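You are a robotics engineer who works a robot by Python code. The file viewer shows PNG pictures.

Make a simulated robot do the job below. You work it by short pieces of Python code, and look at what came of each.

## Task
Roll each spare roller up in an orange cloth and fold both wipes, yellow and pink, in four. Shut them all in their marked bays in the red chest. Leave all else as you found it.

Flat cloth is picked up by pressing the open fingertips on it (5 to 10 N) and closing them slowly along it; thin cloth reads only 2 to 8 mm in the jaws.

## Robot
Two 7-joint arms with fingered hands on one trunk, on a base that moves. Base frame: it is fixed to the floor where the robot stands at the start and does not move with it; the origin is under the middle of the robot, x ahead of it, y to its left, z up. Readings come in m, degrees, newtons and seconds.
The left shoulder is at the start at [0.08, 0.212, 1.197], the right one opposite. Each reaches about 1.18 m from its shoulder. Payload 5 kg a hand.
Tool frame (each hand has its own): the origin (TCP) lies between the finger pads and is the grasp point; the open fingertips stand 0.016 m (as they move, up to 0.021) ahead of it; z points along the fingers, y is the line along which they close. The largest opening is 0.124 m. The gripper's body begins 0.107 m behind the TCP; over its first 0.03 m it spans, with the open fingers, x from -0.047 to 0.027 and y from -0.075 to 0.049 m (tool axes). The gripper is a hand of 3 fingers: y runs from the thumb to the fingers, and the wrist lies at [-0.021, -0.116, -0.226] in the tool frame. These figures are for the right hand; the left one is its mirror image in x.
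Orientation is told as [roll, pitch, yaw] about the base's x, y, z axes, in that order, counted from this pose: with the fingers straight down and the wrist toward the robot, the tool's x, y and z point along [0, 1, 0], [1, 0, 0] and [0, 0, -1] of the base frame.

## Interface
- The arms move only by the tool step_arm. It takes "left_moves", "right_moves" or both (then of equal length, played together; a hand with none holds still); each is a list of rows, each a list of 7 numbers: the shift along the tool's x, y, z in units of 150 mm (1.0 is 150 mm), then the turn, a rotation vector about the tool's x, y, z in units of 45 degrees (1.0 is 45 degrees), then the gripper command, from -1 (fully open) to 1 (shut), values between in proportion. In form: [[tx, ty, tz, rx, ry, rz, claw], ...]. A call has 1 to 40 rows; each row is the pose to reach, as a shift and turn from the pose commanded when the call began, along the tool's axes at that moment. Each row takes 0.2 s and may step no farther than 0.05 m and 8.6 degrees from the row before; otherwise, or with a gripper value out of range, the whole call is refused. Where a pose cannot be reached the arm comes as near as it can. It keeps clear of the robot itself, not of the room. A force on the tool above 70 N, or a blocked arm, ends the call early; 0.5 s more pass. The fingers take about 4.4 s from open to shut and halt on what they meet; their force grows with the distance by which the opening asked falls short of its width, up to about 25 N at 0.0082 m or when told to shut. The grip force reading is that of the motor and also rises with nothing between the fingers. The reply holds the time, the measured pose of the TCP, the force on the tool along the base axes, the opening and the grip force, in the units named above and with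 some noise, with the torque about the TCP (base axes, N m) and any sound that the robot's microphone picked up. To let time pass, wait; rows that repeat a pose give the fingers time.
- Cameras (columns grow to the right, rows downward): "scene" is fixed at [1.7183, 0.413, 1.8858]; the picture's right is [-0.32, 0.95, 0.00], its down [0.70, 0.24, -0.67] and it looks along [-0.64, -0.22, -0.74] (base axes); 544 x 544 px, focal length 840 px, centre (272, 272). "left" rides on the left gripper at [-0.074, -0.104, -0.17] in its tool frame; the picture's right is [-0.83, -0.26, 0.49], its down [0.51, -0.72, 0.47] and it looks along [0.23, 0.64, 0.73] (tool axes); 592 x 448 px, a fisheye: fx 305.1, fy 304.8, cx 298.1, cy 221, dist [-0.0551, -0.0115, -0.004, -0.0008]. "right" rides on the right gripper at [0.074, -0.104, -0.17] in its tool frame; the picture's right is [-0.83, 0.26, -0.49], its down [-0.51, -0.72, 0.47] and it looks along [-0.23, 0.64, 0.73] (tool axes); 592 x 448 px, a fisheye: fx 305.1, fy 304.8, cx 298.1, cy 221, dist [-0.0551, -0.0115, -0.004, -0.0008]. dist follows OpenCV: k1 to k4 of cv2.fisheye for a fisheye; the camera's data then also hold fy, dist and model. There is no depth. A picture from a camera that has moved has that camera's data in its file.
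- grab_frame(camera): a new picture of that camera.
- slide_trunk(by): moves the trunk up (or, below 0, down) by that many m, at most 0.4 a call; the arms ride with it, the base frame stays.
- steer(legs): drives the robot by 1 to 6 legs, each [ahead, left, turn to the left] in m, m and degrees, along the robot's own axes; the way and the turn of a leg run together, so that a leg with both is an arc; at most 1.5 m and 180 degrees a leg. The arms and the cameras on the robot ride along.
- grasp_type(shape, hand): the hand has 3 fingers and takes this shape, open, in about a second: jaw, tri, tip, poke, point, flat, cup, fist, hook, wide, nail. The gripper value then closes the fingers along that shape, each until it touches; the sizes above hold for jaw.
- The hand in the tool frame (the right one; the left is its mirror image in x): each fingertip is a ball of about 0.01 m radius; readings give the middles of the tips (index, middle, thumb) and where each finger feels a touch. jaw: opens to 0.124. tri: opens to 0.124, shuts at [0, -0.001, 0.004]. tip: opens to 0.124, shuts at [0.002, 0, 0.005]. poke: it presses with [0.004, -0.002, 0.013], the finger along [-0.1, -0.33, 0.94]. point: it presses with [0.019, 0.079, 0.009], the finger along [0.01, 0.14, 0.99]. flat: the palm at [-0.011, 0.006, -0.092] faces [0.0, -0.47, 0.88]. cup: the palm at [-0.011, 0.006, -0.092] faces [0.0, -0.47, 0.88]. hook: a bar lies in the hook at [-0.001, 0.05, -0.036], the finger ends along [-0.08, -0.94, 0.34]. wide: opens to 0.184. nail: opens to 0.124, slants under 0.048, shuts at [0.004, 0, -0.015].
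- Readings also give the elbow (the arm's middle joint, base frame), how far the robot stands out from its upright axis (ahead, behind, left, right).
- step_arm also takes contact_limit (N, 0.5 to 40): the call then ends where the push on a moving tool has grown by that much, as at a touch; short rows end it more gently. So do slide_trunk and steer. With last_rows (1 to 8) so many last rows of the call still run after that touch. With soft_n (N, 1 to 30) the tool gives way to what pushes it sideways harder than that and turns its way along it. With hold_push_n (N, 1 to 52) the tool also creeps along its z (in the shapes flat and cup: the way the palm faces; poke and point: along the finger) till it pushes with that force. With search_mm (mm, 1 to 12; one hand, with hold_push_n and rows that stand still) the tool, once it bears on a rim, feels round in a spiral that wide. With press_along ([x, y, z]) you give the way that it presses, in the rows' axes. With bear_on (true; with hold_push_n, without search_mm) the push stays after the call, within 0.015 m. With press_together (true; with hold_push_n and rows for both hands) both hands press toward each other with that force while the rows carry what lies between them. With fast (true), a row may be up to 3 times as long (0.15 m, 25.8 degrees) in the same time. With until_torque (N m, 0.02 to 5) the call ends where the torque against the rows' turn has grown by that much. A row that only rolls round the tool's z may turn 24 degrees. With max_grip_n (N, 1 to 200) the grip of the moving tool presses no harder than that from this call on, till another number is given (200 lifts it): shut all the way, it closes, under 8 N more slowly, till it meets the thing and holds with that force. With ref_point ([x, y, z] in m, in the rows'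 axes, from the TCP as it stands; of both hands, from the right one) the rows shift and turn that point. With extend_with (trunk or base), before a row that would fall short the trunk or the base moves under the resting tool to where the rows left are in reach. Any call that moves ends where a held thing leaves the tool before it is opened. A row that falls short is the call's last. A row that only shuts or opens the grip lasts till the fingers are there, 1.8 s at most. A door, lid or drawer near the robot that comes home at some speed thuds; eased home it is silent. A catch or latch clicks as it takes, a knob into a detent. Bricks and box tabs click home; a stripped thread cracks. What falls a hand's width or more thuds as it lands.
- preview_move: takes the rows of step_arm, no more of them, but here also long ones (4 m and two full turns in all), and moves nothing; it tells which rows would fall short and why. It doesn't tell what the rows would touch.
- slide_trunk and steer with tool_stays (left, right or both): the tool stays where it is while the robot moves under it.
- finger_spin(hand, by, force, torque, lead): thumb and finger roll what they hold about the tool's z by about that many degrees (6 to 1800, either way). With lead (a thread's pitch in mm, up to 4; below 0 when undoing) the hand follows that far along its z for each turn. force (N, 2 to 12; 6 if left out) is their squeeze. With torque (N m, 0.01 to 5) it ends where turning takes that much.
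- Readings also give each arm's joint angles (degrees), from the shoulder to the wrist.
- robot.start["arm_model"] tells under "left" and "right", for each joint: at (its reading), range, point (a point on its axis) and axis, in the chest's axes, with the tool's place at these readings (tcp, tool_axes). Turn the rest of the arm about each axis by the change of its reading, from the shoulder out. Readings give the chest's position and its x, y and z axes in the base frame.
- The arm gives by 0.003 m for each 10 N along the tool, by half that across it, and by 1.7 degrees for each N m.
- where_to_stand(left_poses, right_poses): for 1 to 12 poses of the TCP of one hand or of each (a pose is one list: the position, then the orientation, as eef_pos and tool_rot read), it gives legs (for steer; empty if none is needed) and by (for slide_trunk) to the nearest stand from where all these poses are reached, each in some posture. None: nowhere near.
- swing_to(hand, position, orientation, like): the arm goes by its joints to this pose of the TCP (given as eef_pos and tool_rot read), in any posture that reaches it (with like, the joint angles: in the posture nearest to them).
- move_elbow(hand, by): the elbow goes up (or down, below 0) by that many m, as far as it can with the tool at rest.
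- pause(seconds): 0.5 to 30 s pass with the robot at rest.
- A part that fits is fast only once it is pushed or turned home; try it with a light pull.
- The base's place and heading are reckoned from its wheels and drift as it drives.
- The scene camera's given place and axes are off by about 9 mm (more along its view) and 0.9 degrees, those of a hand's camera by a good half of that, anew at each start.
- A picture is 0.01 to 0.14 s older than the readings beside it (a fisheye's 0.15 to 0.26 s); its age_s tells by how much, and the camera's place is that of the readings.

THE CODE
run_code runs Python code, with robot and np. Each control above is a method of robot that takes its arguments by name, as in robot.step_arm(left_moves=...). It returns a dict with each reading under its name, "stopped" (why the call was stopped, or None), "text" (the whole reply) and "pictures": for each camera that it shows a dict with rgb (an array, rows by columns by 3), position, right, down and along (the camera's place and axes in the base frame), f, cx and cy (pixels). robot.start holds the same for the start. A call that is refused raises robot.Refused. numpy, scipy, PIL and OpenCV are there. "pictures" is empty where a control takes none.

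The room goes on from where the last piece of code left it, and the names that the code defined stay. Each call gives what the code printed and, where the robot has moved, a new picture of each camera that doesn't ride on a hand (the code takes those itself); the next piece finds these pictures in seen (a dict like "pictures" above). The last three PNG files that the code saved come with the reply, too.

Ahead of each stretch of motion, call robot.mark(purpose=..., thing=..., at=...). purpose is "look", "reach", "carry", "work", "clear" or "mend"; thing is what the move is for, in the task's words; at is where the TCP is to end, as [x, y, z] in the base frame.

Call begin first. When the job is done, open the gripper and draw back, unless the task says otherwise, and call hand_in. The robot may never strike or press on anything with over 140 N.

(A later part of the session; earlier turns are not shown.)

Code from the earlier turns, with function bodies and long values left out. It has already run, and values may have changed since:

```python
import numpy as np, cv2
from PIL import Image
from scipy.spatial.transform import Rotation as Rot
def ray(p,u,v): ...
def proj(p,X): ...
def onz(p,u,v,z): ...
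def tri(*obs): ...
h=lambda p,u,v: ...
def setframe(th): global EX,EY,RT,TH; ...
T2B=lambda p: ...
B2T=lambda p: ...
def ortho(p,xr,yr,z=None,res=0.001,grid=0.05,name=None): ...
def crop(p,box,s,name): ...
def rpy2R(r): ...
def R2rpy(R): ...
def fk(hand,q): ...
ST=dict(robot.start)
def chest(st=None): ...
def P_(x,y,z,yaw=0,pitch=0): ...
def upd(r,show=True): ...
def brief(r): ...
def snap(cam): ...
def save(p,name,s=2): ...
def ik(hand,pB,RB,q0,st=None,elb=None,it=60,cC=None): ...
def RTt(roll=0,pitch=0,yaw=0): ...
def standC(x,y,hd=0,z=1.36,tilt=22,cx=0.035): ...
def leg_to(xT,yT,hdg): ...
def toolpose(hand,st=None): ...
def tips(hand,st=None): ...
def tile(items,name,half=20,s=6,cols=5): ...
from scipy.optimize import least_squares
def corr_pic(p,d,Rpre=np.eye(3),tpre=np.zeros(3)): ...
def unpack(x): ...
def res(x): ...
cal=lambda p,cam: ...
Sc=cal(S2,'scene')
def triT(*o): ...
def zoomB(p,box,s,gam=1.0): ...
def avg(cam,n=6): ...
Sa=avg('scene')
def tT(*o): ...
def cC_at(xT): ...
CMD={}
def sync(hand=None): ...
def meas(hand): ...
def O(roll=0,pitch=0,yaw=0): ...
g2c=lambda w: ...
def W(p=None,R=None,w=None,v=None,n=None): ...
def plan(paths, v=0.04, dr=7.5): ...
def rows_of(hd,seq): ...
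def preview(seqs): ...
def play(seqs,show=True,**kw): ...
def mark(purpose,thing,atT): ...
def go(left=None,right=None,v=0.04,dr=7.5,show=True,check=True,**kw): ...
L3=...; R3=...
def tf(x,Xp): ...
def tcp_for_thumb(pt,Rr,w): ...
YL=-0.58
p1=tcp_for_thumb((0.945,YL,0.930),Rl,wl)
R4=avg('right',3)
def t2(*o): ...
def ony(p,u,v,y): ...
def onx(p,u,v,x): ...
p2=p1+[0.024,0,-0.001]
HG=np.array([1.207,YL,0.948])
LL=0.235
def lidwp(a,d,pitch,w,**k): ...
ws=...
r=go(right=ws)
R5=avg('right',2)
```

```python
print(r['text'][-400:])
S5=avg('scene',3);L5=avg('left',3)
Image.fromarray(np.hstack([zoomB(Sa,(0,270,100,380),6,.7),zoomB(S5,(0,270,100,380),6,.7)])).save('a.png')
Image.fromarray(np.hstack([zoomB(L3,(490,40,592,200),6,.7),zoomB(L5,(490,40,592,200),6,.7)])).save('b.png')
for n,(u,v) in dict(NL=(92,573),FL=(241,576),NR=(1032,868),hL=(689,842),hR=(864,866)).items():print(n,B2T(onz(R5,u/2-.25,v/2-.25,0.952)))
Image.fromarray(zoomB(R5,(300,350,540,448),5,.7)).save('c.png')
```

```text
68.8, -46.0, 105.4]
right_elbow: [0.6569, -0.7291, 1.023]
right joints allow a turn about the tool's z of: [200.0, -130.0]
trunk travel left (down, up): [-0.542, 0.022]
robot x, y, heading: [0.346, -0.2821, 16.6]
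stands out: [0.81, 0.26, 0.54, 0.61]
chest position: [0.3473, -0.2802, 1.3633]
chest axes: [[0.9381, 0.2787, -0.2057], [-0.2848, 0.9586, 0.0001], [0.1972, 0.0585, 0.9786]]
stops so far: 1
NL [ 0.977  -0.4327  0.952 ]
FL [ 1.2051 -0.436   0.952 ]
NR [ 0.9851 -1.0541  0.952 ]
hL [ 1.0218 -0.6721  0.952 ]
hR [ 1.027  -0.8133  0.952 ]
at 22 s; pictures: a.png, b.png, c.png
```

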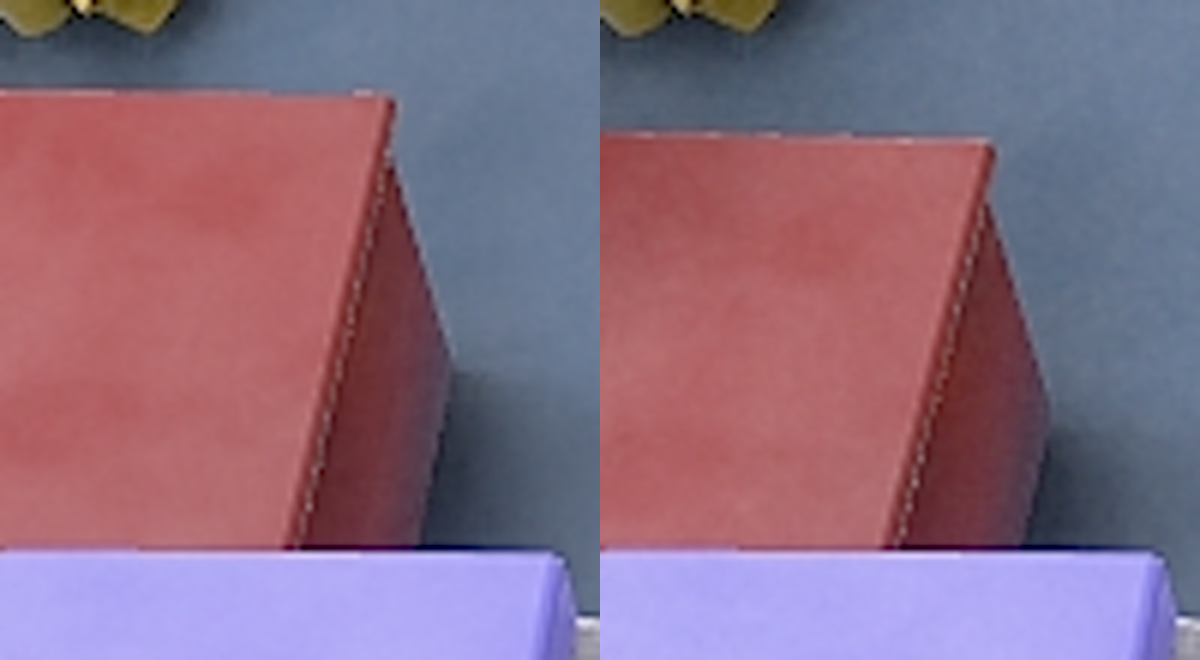

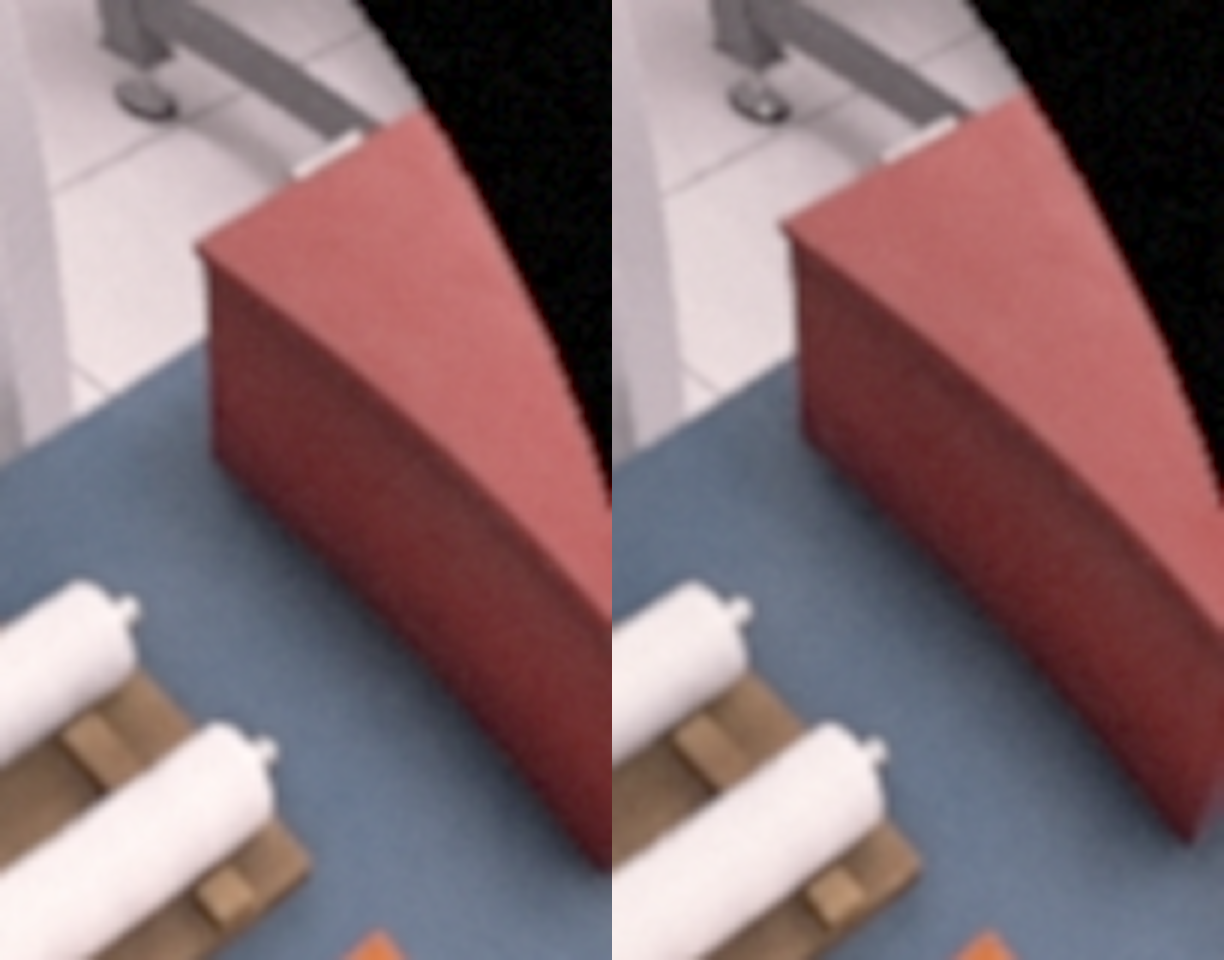

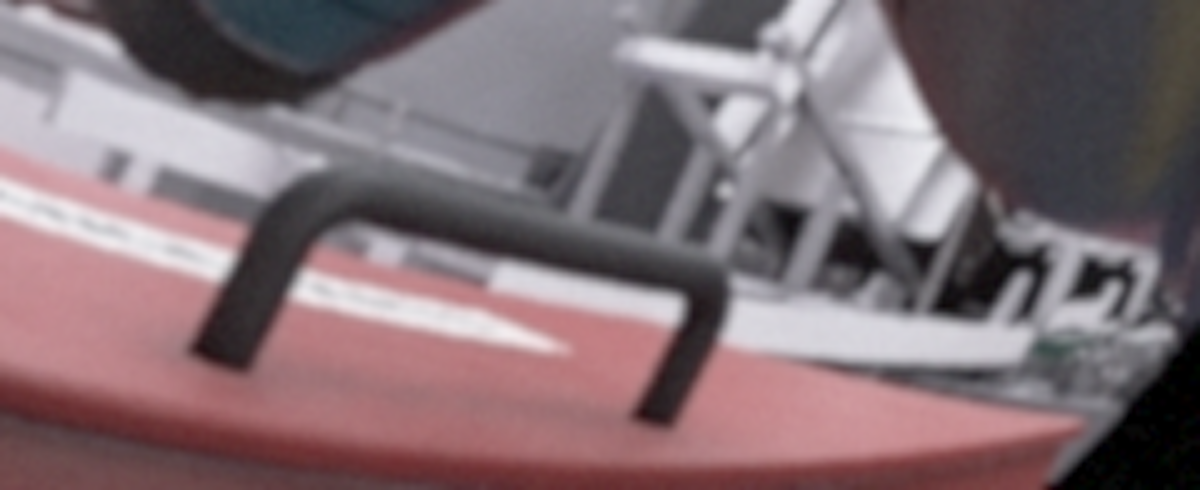

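```python
def chest_pts(x):
    cx,cy,z,yaw,hb=x[:5];Rz=Rot.from_euler('z',yaw).as_matrix()
    loc=dict(NL=(-0.029,0.292,0),FL=(0.202,0.292,0),NR=(-0.029,-0.292,0),FR=(0.202,-0.292,0),hL=(0,0.06,0),hR=(0,-0.06,0),tL=(0,0.06,hb),tR=(0,-0.06,hb),BNL=(-0.024,0.288,-0.102))
    return {k:T2B(Rz@np.array(v)+[cx,cy,z]) for k,v in loc.items()}
def fitchest(obs,x0=(1.01,-0.72,0.952,0,0.038)):
    f=lambda x:np.concatenate([proj(p,chest_pts(x)[k])-[u/2-.25,v/2-.25] for p,k,u,v in obs]+[[(x[4]-0.038)/0.01]])
    s=least_squares(f,x0,x_scale=.01);print(s.x,np.degrees(s.x[3]),np.round(s.fun,1));return s.x
xc=fitchest([(R5,'NL',92,573),(R5,'FL',241,576),(R5,'NR',1034,869),(R5,'hL',689,842),(R5,'hR',862,866),(R5,'tL',722,770),(R5,'tR',889,802)])
xo=fitchest([(R3,'NL',213,599),(R3,'FL',342,455),(R3,'NR',899,853),(R3,'FR',824,704),(R3,'hR',722,793),(R3,'tR',750,762),(R3,'BNL',201,695),(R4,'NL',238,377),(R4,'BNL',154,612),(R4,'hR',886,707)])
```

```text
[ 1.0085 -0.7225  0.9527 -0.0175  0.0386] -1.0031643743452354 [ 2.3 -3.4  0.6 -1.3 -2.6  0.9 -1.   2.2 -1.9  2.8  3.1 -1.5  0.3  4.   0.1]
[ 0.9996 -0.723   0.9543  0.0066  0.0377] 0.3763148508631733 [ 1.9 -0.1 -0.9 -0.5 -1.2 -1.8  0.2  1.4 -2.   1.   1.4  1.6 -0.4  1.5  1.7 -2.7  0.1 -0.7 -2.4  3.2 -0. ]
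at 22 s; pictures: none, as the robot has not moved
```

```python
Rh=O(0,-50,-0.7);bar=np.array([1.010,-0.720,0.991]);pre=bar-0.035*Rh[:,2]
mark('mend','handle of the red chest',bar)
r=go(right=[W((0.978,-0.63,1.028),O(0,-62,0),0.036,n=2),W(pre,Rh,0.038,n=3)])
print(ST['right_fingertips'],B2T(tips('right')))
R6=avg('right',3);save(R6,'a.png')
im=R6['rgb'].copy();im=cv2.resize(im,None,fx=2,fy=2,interpolation=cv2.INTER_CUBIC)
for k,Xp in chest_pts(xc).items():
    u,v=proj(R6,Xp)*2+.5;cv2.circle(im,(int(u),int(v)),3,(0,255,0),1)
for Xp in tips('right'):
    u,v=proj(R6,Xp)*2+.5;cv2.circle(im,(int(u),int(v)),3,(255,255,0),1)
Image.fromarray(im).save('a.png')
```

```text
t=23.6 stopped=None
 left: T[0.97   0.0525 1.1689] rpyT[ 0.4 -0.9 -0.1] F_T[0.2 0.  0.2] w=0.1236 gf=0.1 elbT[0.555 0.095 1.064] q=[50.5, 31.7, 2.7, 104.1, 32.3, -104.1, 5.1]
 right: T[ 0.9828 -0.7199  1.0134] rpyT[ -0.3 -50.   -0.5] F_T[-0.5 -0.7 -0.8] w=0.0369 gf=0.1 elbT[ 0.38  -0.992  1.138] q=[32.4, 62.2, -42.9, 112.8, -34.8, -40.3, 96.4]
  | right joints allow a turn about the tool's z of: [200.0, -290.0]
  | stops so far: 1
   right meas-cmd mm [-0.4 -0.2 -0.1] deg 0.2 rows 5
[[0.0081, 0.0274, 0.0052], [-0.0158, 0.0294, 0.0043], [-0.0005, -0.0303, 0.0047]] [[ 1.0045 -0.712   1.031 ]
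 [ 1.0048 -0.7359  1.0332]
 [ 0.9669 -0.7203  0.9872]]
at 24 s; pictures: scene, a.png
```

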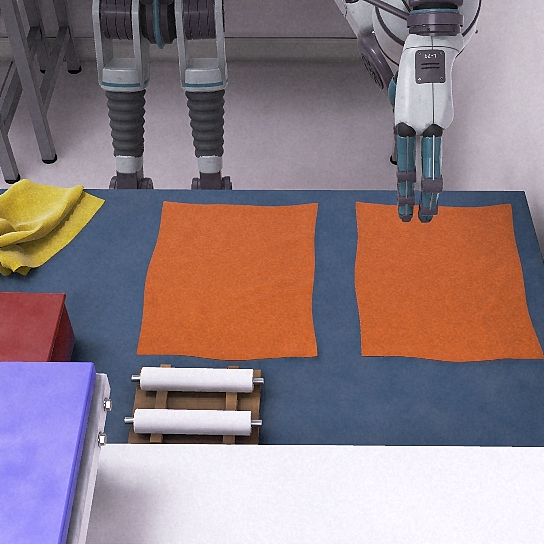

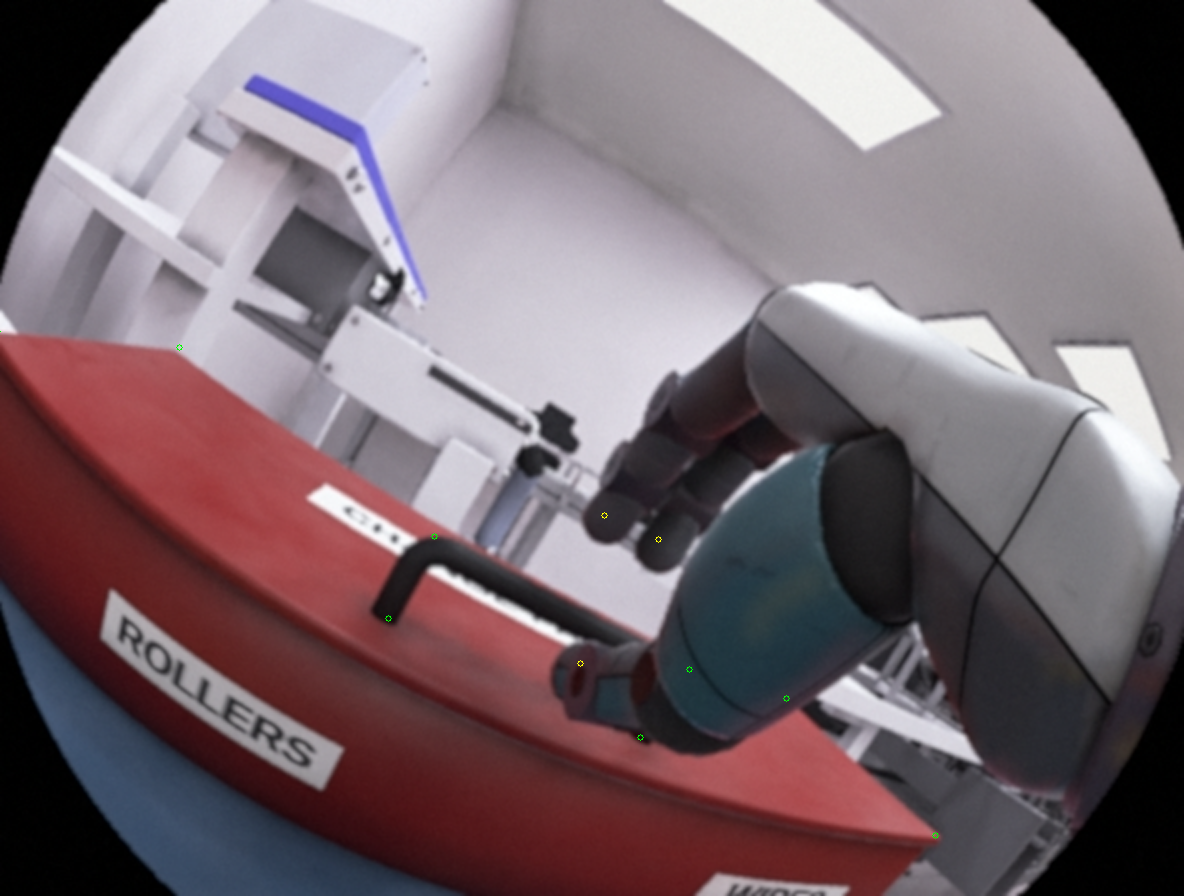

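```python
bar=np.array([1.009,-0.720,0.990]);pg=bar+0.002*Rh[:,2]
mark('mend','handle of the red chest',pg)
r=go(right=[W(pg,Rh,0.028,n=3),W(w=0.0,n=1),W(w=0.0,n=3)],max_grip_n=15)
print(ST['right_fingertips'],B2T(tips('right')))
R7=avg('right',2);save(R7,'a.png')
```

```text
t=27.1 stopped=None
 left: T[0.97   0.0524 1.1695] rpyT[ 0.4 -0.9 -0.1] F_T[-0.  -0.1 -0.1] w=0.1236 gf=0.0 elbT[0.555 0.095 1.064] q=[50.6, 31.7, 2.7, 104.2, 32.4, -104.1, 5.2]
 right: T[ 1.0115 -0.7201  0.9881] rpyT[ -0.4 -50.   -0.6] F_T[ 1.6 -0.7 -0.8] w=0.009 gf=14.3 elbT[ 0.395 -0.973  1.113] q=[33.6, 57.9, -42.9, 107.0, -37.1, -37.3, 96.3]
  | left_mean force: [0.11, -0.07, 0.09]
  | right_mean force: [1.71, -0.28, -0.8]
  | right_touch: [[0.0091, 0.0084, 0.0027], [-0.0158, 0.008, 0.0025], [-0.0003, -0.0029, 0.0005]]
  | right joints allow a turn about the tool's z of: [240.0, -290.0]
  | stops so far: 1
   right meas-cmd mm [ 1.  -0.1 -0.6] deg 0.3 rows 7
[[0.0097, 0.015, 0.0051], [-0.0165, 0.0162, 0.0041], [0.001, -0.0095, 0.004]] [[ 1.0252 -0.7106  0.9963]
 [ 1.0248 -0.7368  0.9979]
 [ 1.0085 -0.7191  0.9782]]
at 27 s; pictures: scene, a.png
```

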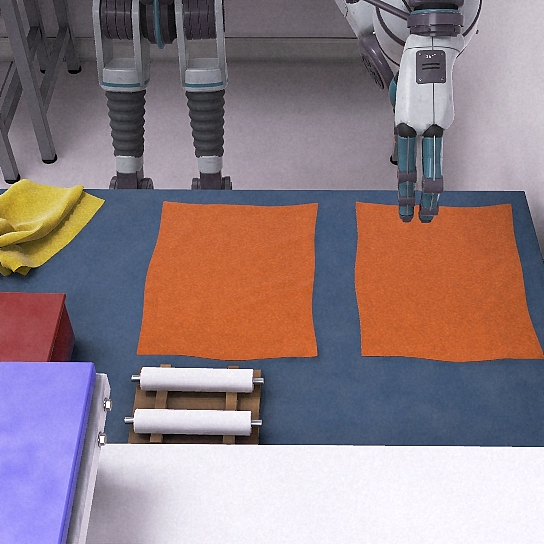

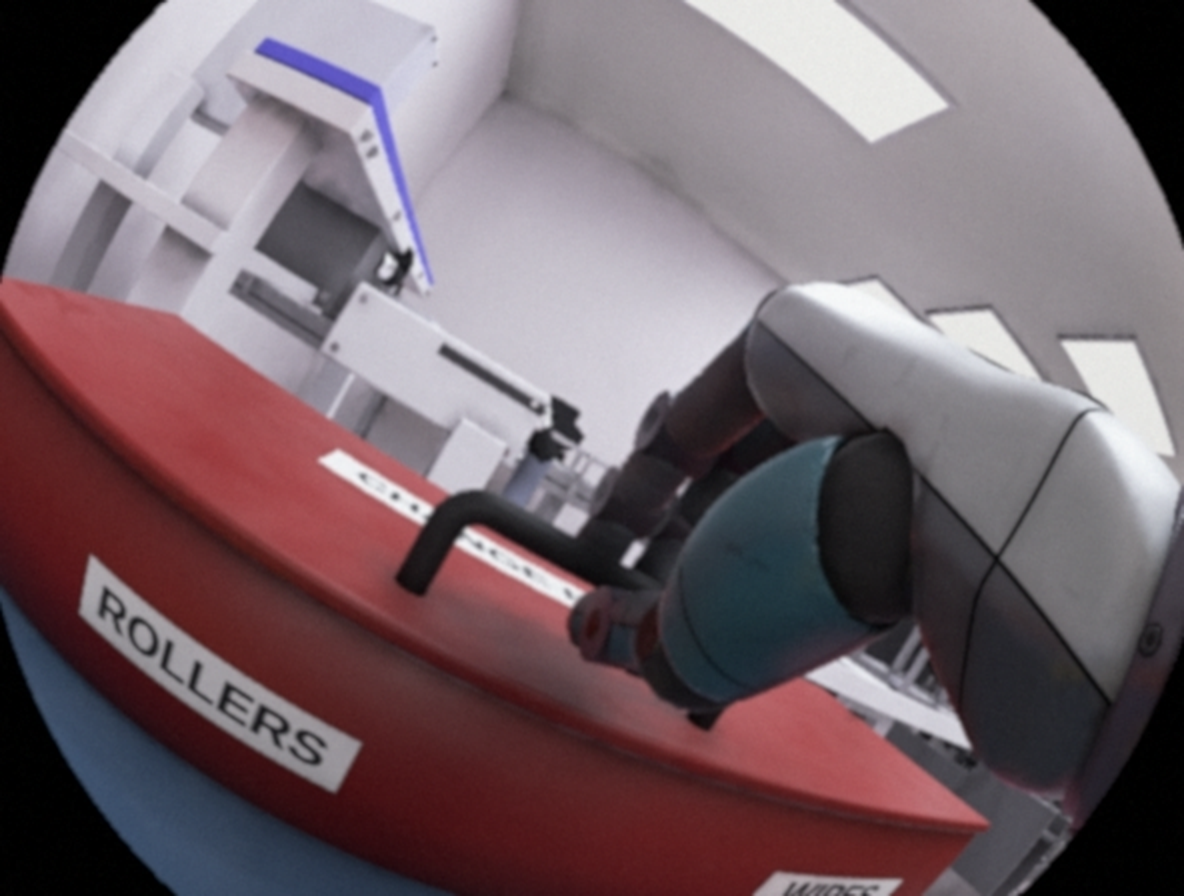

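```python
HG=np.array([1.216,-0.72,0.948]);AX=Rot.from_euler('z',-0.8,degrees=True).apply([0,1,0])
pg0,Rg0=CMD['right'];barT=np.array([0,0.0027,0.0005]);bar0=pg0+Rg0@barT
def lidh(a,rel=0,dx=0,**k):
    Q=Rot.from_rotvec(AX*np.radians(a)).as_matrix();b=HG+Q@(bar0-HG)+[dx,0,0]
    Rr=Rot.from_rotvec(AX*np.radians(a-rel)).as_matrix()@Rg0
    return W(b-Rr@barT,Rr,**k)
mark('work','lid of the red chest',lidh(35)['p'])
r=go(right=[lidh(a,n=1) for a in(2,4,6,8)],contact_limit=14)
print(ST['right_fingertips'],ST['right_wrist_torque'])
R8=avg('right',2);save(R8,'a.png')
```

```text
t=28.8 stopped=None
 left: T[0.9704 0.0522 1.1692] rpyT[ 0.4 -0.9 -0.1] F_T[ 0.  -0.2  0.1] w=0.1236 gf=0.0 elbT[0.555 0.096 1.064] q=[50.7, 31.8, 2.7, 104.2, 32.4, -104.2, 5.2]
 right: T[ 1.0193 -0.7208  1.0168] rpyT[ -0.5 -42.1  -0.4] F_T[ 1.2 -0.3 -6.7] w=0.0084 gf=14.7 elbT[ 0.42  -0.99   1.157] q=[43.6, 61.8, -49.0, 109.5, -15.5, -39.9, 83.5]
  | right_touch: [[0.0088, 0.0081, 0.001], [-0.017, 0.007, 0.0021], [0.0002, -0.0038, 0.0015]]
  | right joints allow a turn about the tool's z of: [290.0, -300.0]
  | stops so far: 1
   right meas-cmd mm [ 1.1 -0.6 -0.1] deg 0.4 rows 4
[[0.0086, 0.0146, 0.0039], [-0.0161, 0.0147, 0.0042], [-0.0009, -0.0118, 0.003]] [0.14, -0.14, 0.07]
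at 29 s; pictures: scene, a.png
```

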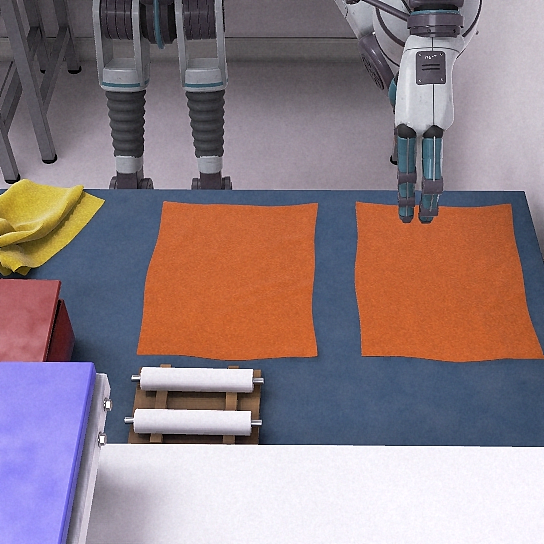

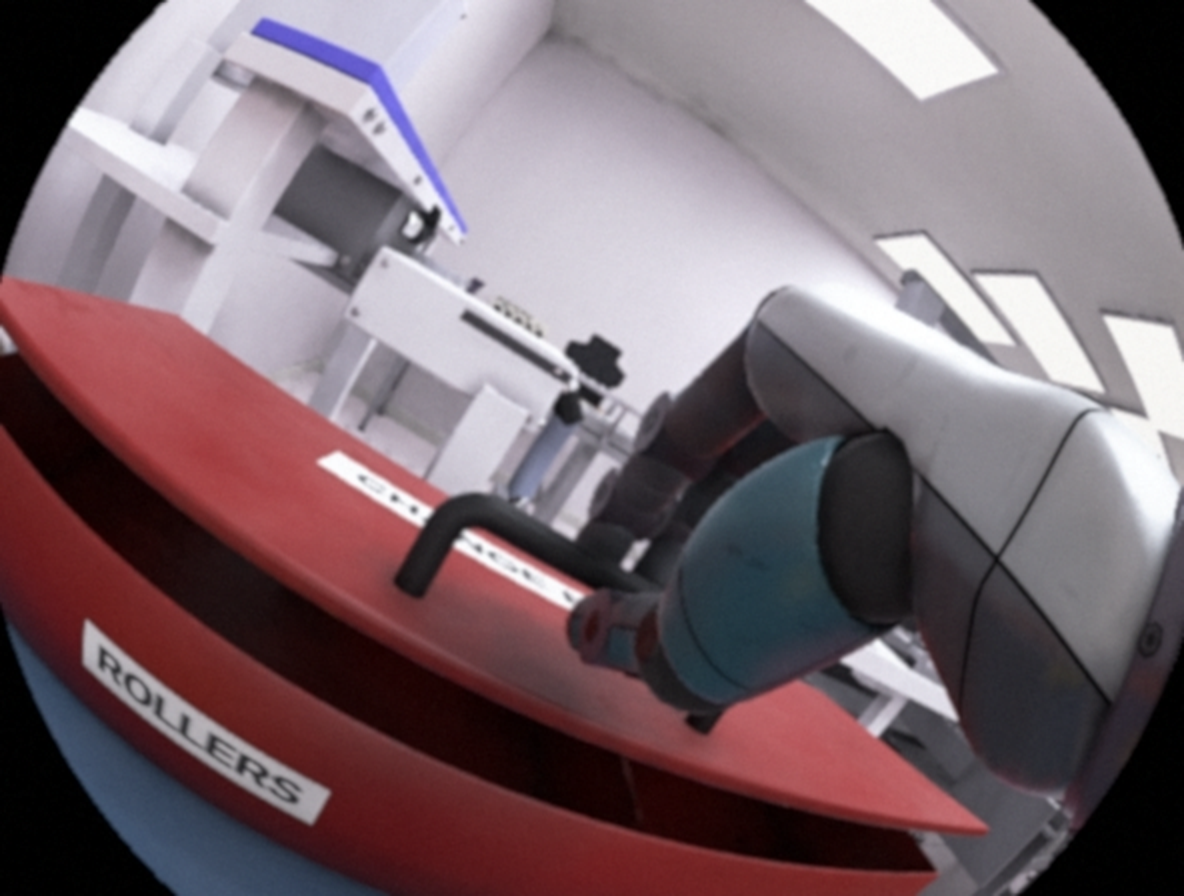

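```python
mark('work','lid of the red chest',lidh(60,26)['p'])
r=go(right=[lidh(a,rel=(a-8)*0.5,n=1.2) for a in(14,21,28,35,42,49,55,60)]+[W(n=2)])
print(ST['right_fingertips'],ST['right_wrist_torque'])
R9=avg('right',2);save(R9,'a.png');L9=avg('left',2);save(L9,'b.png')
```

```text
t=31.4 stopped=None
 left: T[0.9705 0.0511 1.1696] rpyT[ 0.4 -0.9 -0.1] F_T[-0.  -0.1 -0.1] w=0.1236 gf=0.1 elbT[0.554 0.095 1.064] q=[50.4, 31.7, 2.7, 104.1, 32.3, -104.0, 5.1]
 right: T[ 1.1482 -0.7255  1.1429] rpyT[ -0.2 -15.8  -1.1] F_T[-0.4 -6.4 -9.9] w=0.0087 gf=15.1 elbT[ 0.581 -0.931  1.253] q=[79.9, 50.4, -60.2, 85.9, 45.2, -56.7, 37.6]
  | left_mean force: [0.07, -0.19, 0.11]
  | right_mean force: [1.39, -6.68, -9.5]
  | right_touch: [[0.0092, 0.0089, 0.0012], [-0.0163, 0.0076, 0.0012], [-0.0003, -0.0028, 0.0002]]
  | right joints allow a turn about the tool's z of: [160.0, -120.0]
  | stops so far: 1
   right meas-cmd mm [-0.1 -3.6 -2.2] deg 0.5 rows 12
[[0.01, 0.0154, 0.0045], [-0.0157, 0.0153, 0.0044], [0.0001, -0.01, 0.0028]] [0.01, 0.05, -0.04]
at 31 s; pictures: scene, a.png, b.png
```

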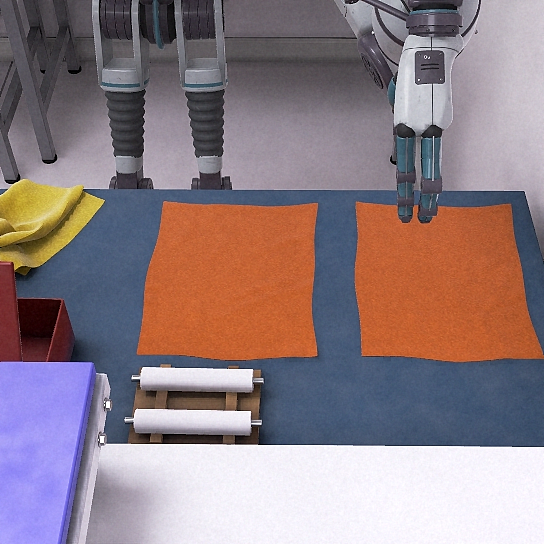

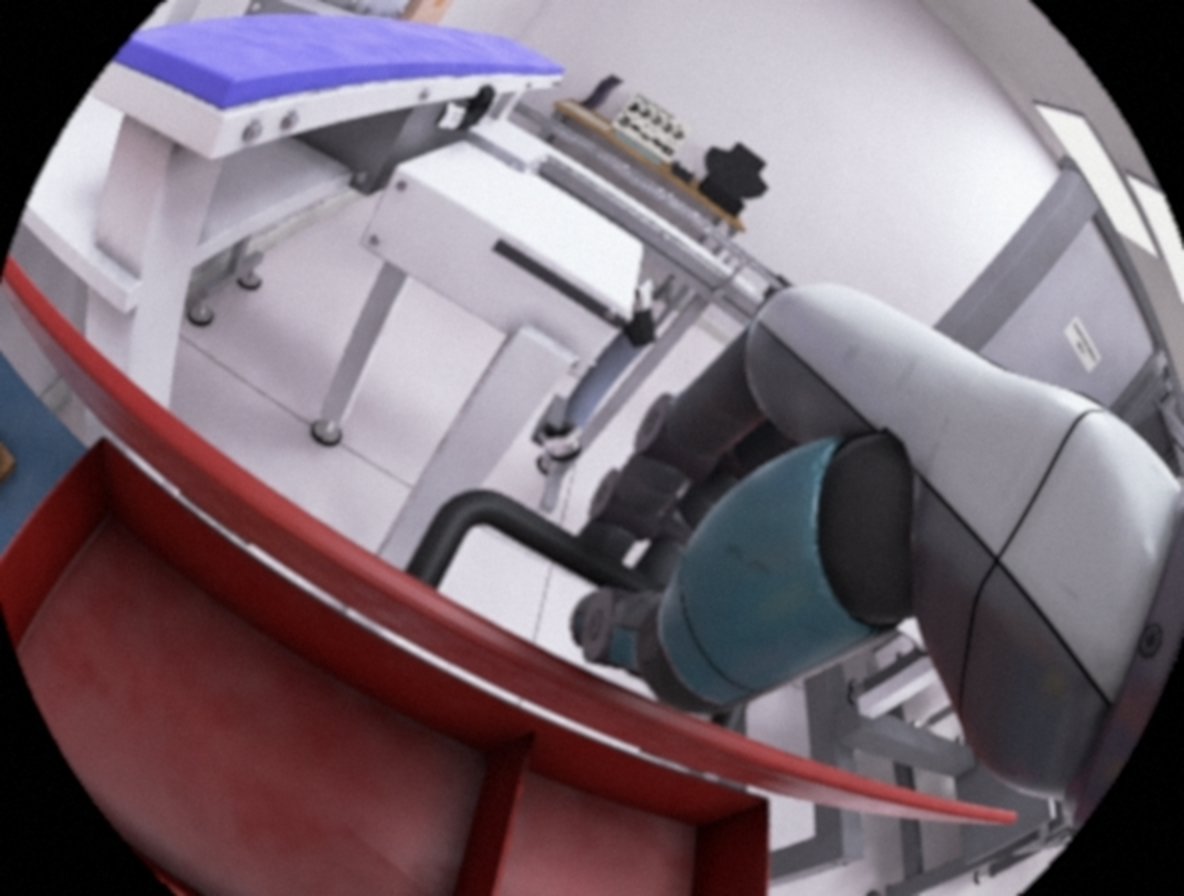

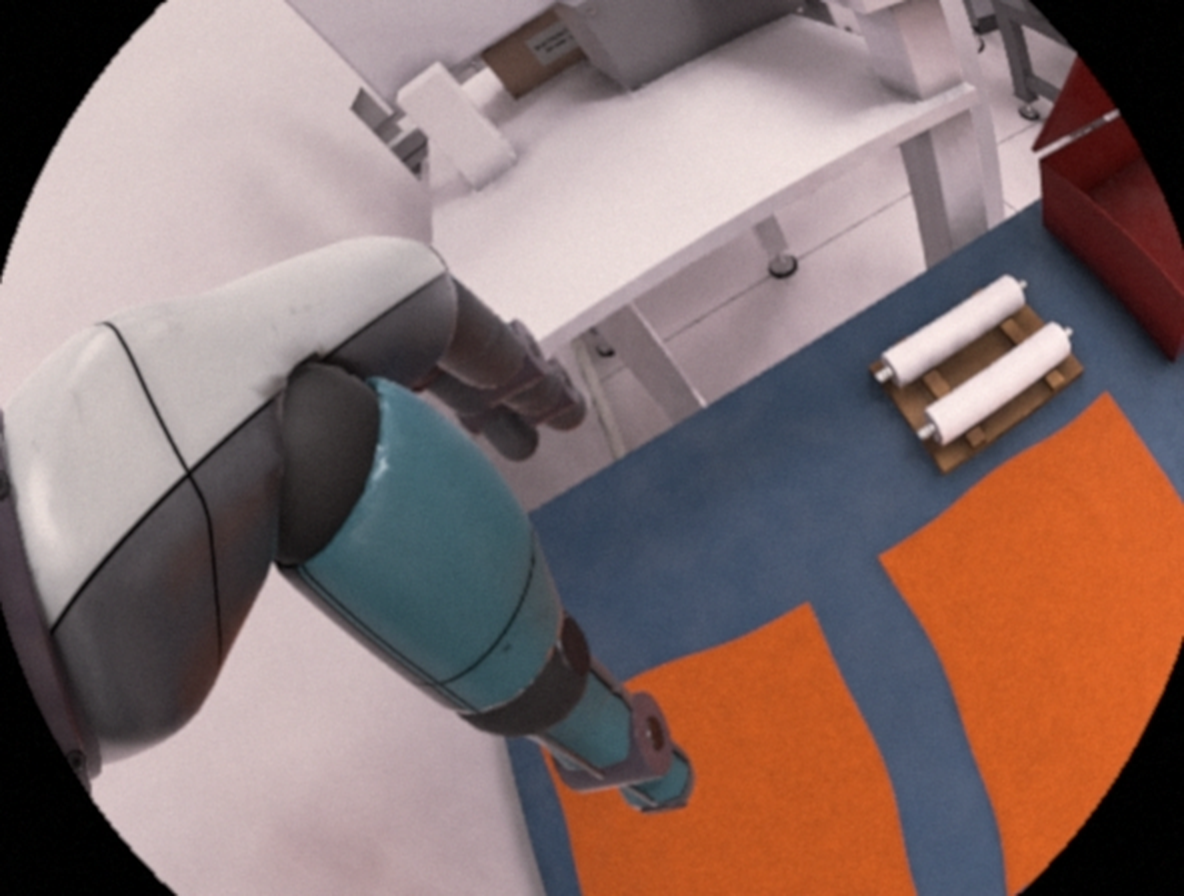

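```python
print('knee',B2T(onz(Sc,130,180,0.45)),B2T(onz(Sc,130,180,0.5)))
pm,Rm=meas('right');b60=pm+Rm@barT+[0,-0.0005,-0.0005];R60=Rm
HG=np.array([1.217,-0.72,0.947]);AX=Rot.from_euler('z',-1.2,degrees=True).apply([0,1,0])
def lidh(a,rel=0,**k):
    Q=Rot.from_rotvec(AX*np.radians(a-60)).as_matrix();b=HG+Q@(b60-HG)
    Rr=Rot.from_rotvec(AX*np.radians(a-60-rel)).as_matrix()@R60
    return W(b-Rr@barT,Rr,**k)
mark('work','lid of the red chest',lidh(100,9)['p'])
r=go(right=[lidh(a,rel=(a-60)*0.33,n=1.2) for a in(66,72,78)]+[W(n=1)])
print(ST['right_fingertips'],ST['right_wrist_torque'])
R10=avg('right',2);save(R10,'a.png')
```

```text
knee [ 0.1937 -0.495   0.45  ] [ 0.2485 -0.4816  0.5   ]
t=32.6 stopped=None
 left: T[0.9704 0.0526 1.1685] rpyT[ 0.4 -0.9 -0.1] F_T[ 0.1  0.1 -0.1] w=0.1236 gf=0.0 elbT[0.554 0.095 1.064] q=[50.5, 31.7, 2.6, 104.1, 32.3, -104.0, 5.1]
 right: T[ 1.2109 -0.7285  1.1541] rpyT[-0.4 -3.1 -1. ] F_T[-3.1 -2.6 -4.5] w=0.0081 gf=14.4 elbT[ 0.66  -0.851  1.29 ] q=[89.5, 38.0, -62.3, 61.2, 57.3, -64.7, 21.0]
  | right_touch: [[0.0083, 0.008, 0.0016], [-0.0155, 0.0071, 0.0011], [0.0, -0.0034, 0.0007]]
  | right joints allow a turn about the tool's z of: [90.0, -60.0]
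  | stops so far: 1
   right meas-cmd mm [-1.  -1.1  0.3] deg 0.7 rows 5
[[0.009, 0.0138, 0.0049], [-0.0167, 0.015, 0.0044], [0.0003, -0.0111, 0.0028]] [-0.14, 0.49, -0.01]
at 33 s; pictures: scene, a.png
```

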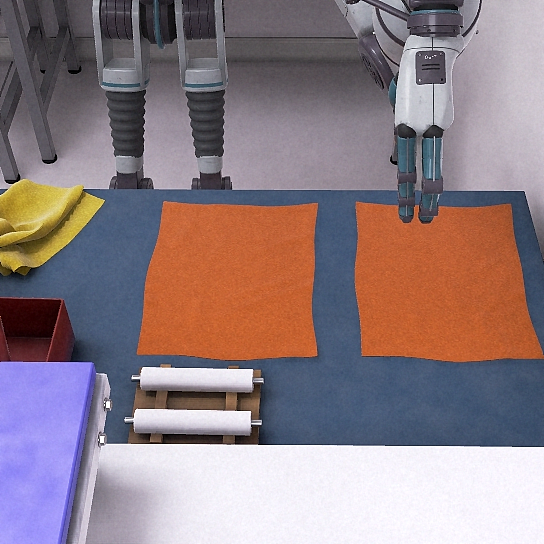

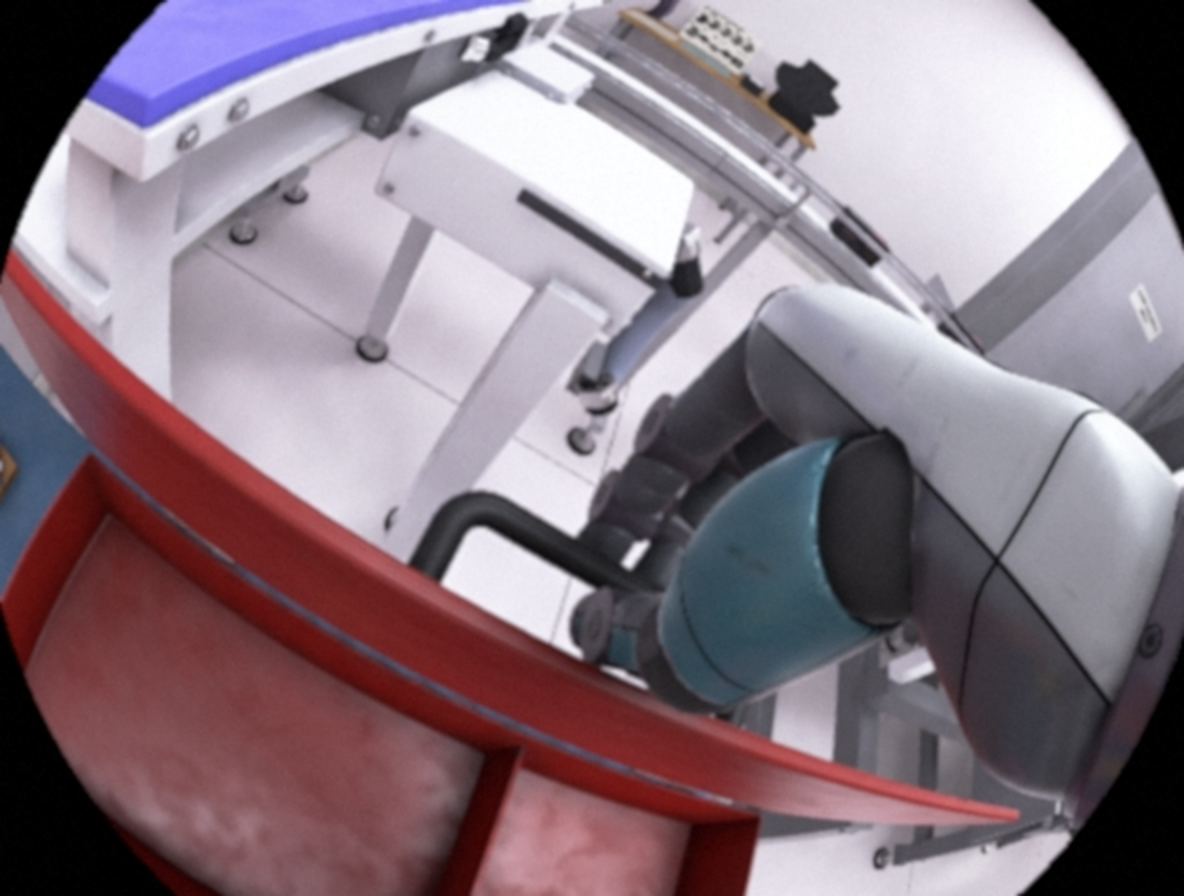

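```python
pa,Ra_=meas('right')
r=upd(robot.steer(legs=[[0.14,0,0]],tool_stays='both'));print(B2T(ST['chest position']),ST['robot x, y, heading'],ST['stands out'])
sync();print(meas('right')[0]-pa,ST['right_fingertips'])
R11=avg('right',2);save(R11,'a.png');L11=avg('left',2);save(L11,'b.png')
```

```text
t=36.3 stopped=None
 left: T[0.9689 0.0521 1.1696] rpyT[ 0.4 -0.9 -0.1] F_T[ 0.3 -0.1  0.1] w=0.1236 gf=0.1 elbT[0.612 0.118 1.022] q=[37.4, 34.3, 14.1, 124.1, 39.1, -113.1, 9.0]
 right: T[ 1.2119 -0.7284  1.155 ] rpyT[-0.6 -3.5 -0.9] F_T[-2.1 -3.2 -4.6] w=0.0078 gf=15.1 elbT[ 0.703 -0.952  1.276] q=[82.7, 54.3, -60.7, 92.1, 55.7, -70.4, 35.4]
  | right_touch: [[0.0088, 0.0072, 0.0025], [-0.0154, 0.0071, 0.0018], [0.0002, -0.0041, 0.0013]]
  | stops so far: 1
[ 0.3918 -0.3703  1.3632] [0.4777, -0.2404, 16.7] [0.89, 0.26, 0.57, 0.67]
[0.001  0.0001 0.0009] [[0.0087, 0.0145, 0.0046], [-0.0152, 0.0142, 0.0036], [0.0011, -0.0123, 0.0034]]
at 36 s; pictures: scene, a.png, b.png
```

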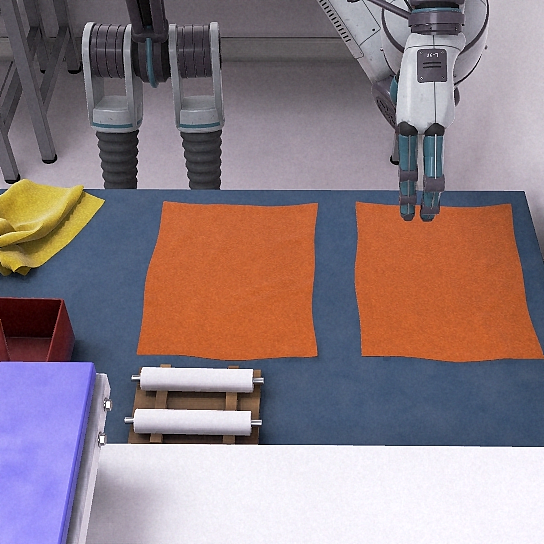

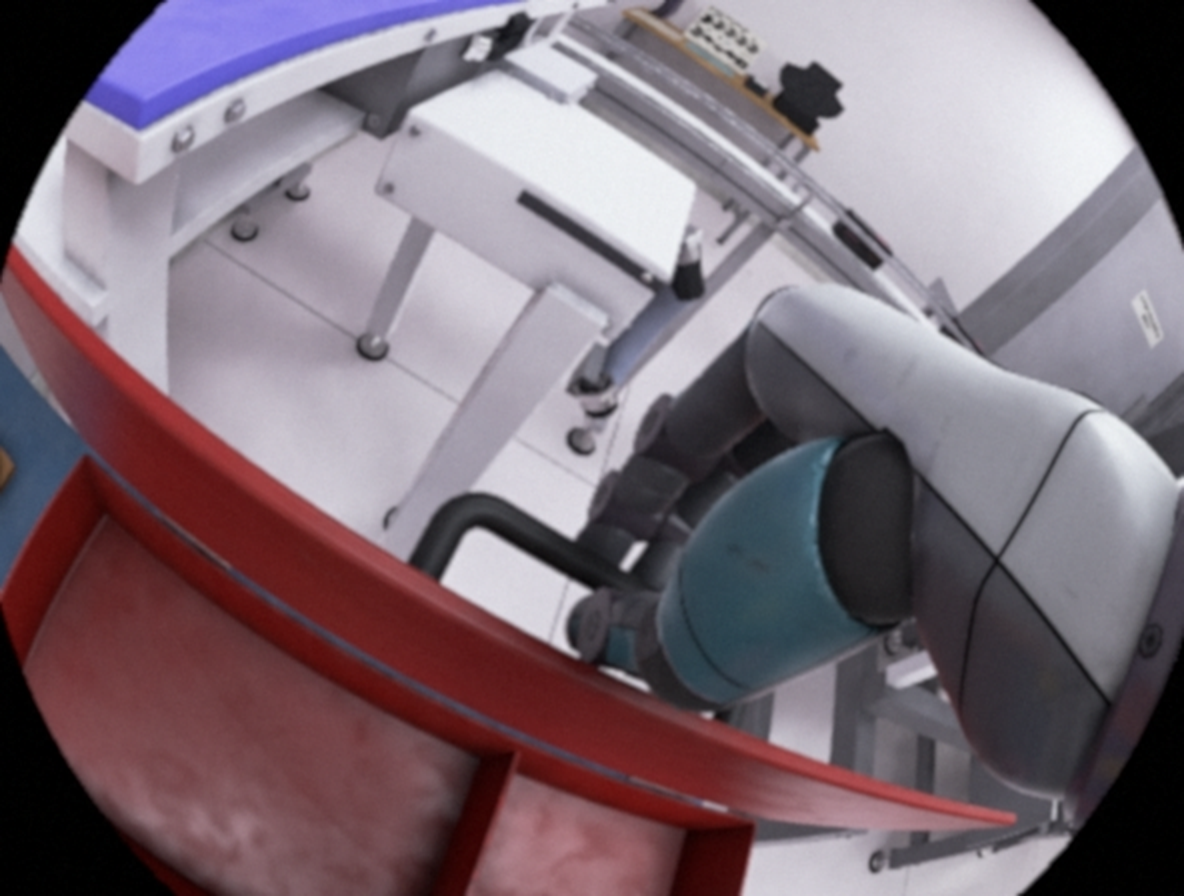

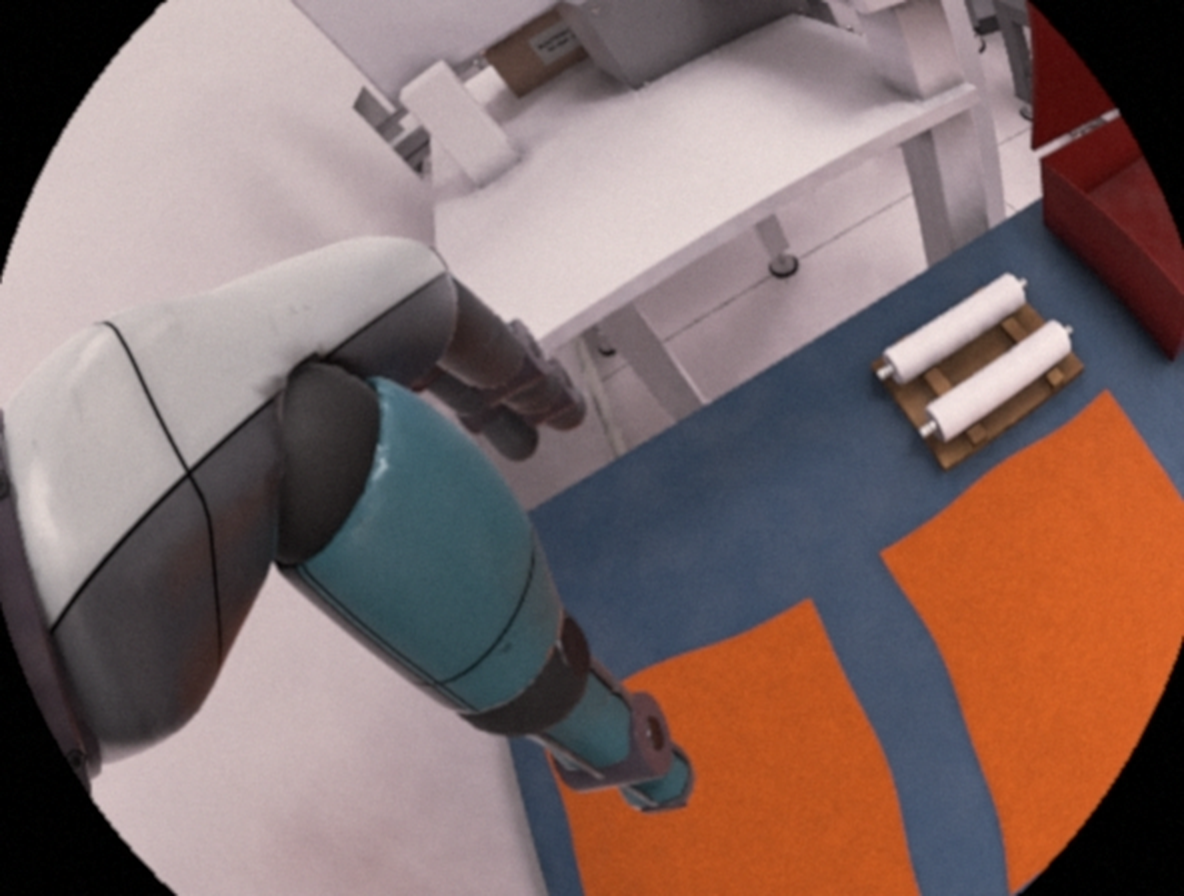

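```python
pm,Rm=meas('right');b78=pm+Rm@barT+[0,-0.001,-0.0008];R78=Rm
def lidh(a,rel=0,**k):
    Q=Rot.from_rotvec(AX*np.radians(a-78)).as_matrix();b=HG+Q@(b78-HG)
    Rr=Rot.from_rotvec(AX*np.radians(a-78-rel)).as_matrix()@R78
    return W(b-Rr@barT,Rr,**k)
def lidangle():
    pm,Rm=meas('right');b=pm+Rm@barT-HG;return np.degrees(np.arctan2(b[2],-b[0]))-11.9
print(lidangle(),preview(plan({'right':[lidh(a,rel=(a-78)*0.1) for a in(84,90,96,102,108,112)]})))
r=go(right=[lidh(a,rel=(a-78)*0.1,n=1) for a in(84,90)])
r=go(right=[lidh(a,rel=(a-78)*0.1,n=2) for a in(93,96,99,102,105,108)],contact_limit=3.5)
print(lidangle(),ST['right_fingertips'],ST['right_wrist_torque'])
R12=avg('right',2);save(R12,'a.png');L12=avg('left',2);save(L12,'b.png')
```

```text
77.44582461082732 right hand would fall short: row 5 (row 5: the arm is stretched; short by 0.005 m and 1.0 degrees; the last pose is in reach with the trunk moved by -0.05 m; with extend_with the robot looks for a place from which the rows are in reach)
right fingertips at the last pose, as now bent (base frame): [[1.49, -0.304, 1.112], [1.497, -0.327, 1.112], [1.471, -0.318, 1.125]]
t=37.2 stopped=None
 left: T[0.9693 0.0522 1.1694] rpyT[ 0.5 -0.9 -0.1] F_T[ 0.2 -0.3  0. ] w=0.1236 gf=0.1 elbT[0.612 0.118 1.022] q=[37.5, 34.3, 14.1, 124.1, 39.1, -113.1, 9.0]
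 right: T[ 1.2544 -0.73    1.1515] rpyT[-0.4  8.1 -0.5] F_T[-1.4 -1.6 -6.8] w=0.0075 gf=14.9 elbT[ 0.766 -0.896  1.289] q=[88.1, 44.6, -61.6, 73.8, 62.6, -78.6, 24.6]
  | right_touch: [[0.0088, 0.0086, 0.0022], [-0.0156, 0.0066, 0.0019], [0.0016, -0.0038, 0.0007]]
  | right joints allow a turn about the tool's z of: [120.0, -80.0]
  | stops so far: 1
   right meas-cmd mm [-0.6  0.2  0.9] deg 0.9 rows 2
t=38.1 stopped=stopped in row 2 (right hand): the force on the tool changed by as much as was asked; the commanded pose now lies on the row's line, as far along as the tool got
 left: T[0.9688 0.0519 1.1699] rpyT[ 0.4 -0.9 -0.1] F_T[ 0.1 -0.  -0.1] w=0.1236 gf=0.1 elbT[0.612 0.118 1.022] q=[37.5, 34.3, 14.1, 124.1, 39.2, -113.1, 9.0]
 right: T[ 1.2543 -0.73    1.1514] rpyT[-0.5  8.5 -0.7] F_T[-0.7 -1.9 -6.1] w=0.0075 gf=15.3 elbT[ 0.768 -0.894  1.289] q=[88.1, 44.3, -61.5, 73.4, 62.5, -79.0, 24.6]
  | right_touch: [[0.0092, 0.0082, 0.0018], [-0.0152, 0.0071, 0.002], [0.0005, -0.0044, 0.0014]]
  | right joints allow a turn about the tool's z of: [120.0, -80.0]
  | stops so far: 1
  | stopped in row 2 (right hand): the force on the tool changed by as much as was asked; the commanded pose now lies on the row's line, as far along as the tool got
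   right meas-cmd mm [0. 0. 0.] deg 0.0 rows 12
89.20327869636743 [[0.0085, 0.0147, 0.0053], [-0.0152, 0.0142, 0.0036], [0.0009, -0.0108, 0.003]] [-0.13, 0.18, -0.02]
at 38 s; pictures: scene, a.png, b.png
```

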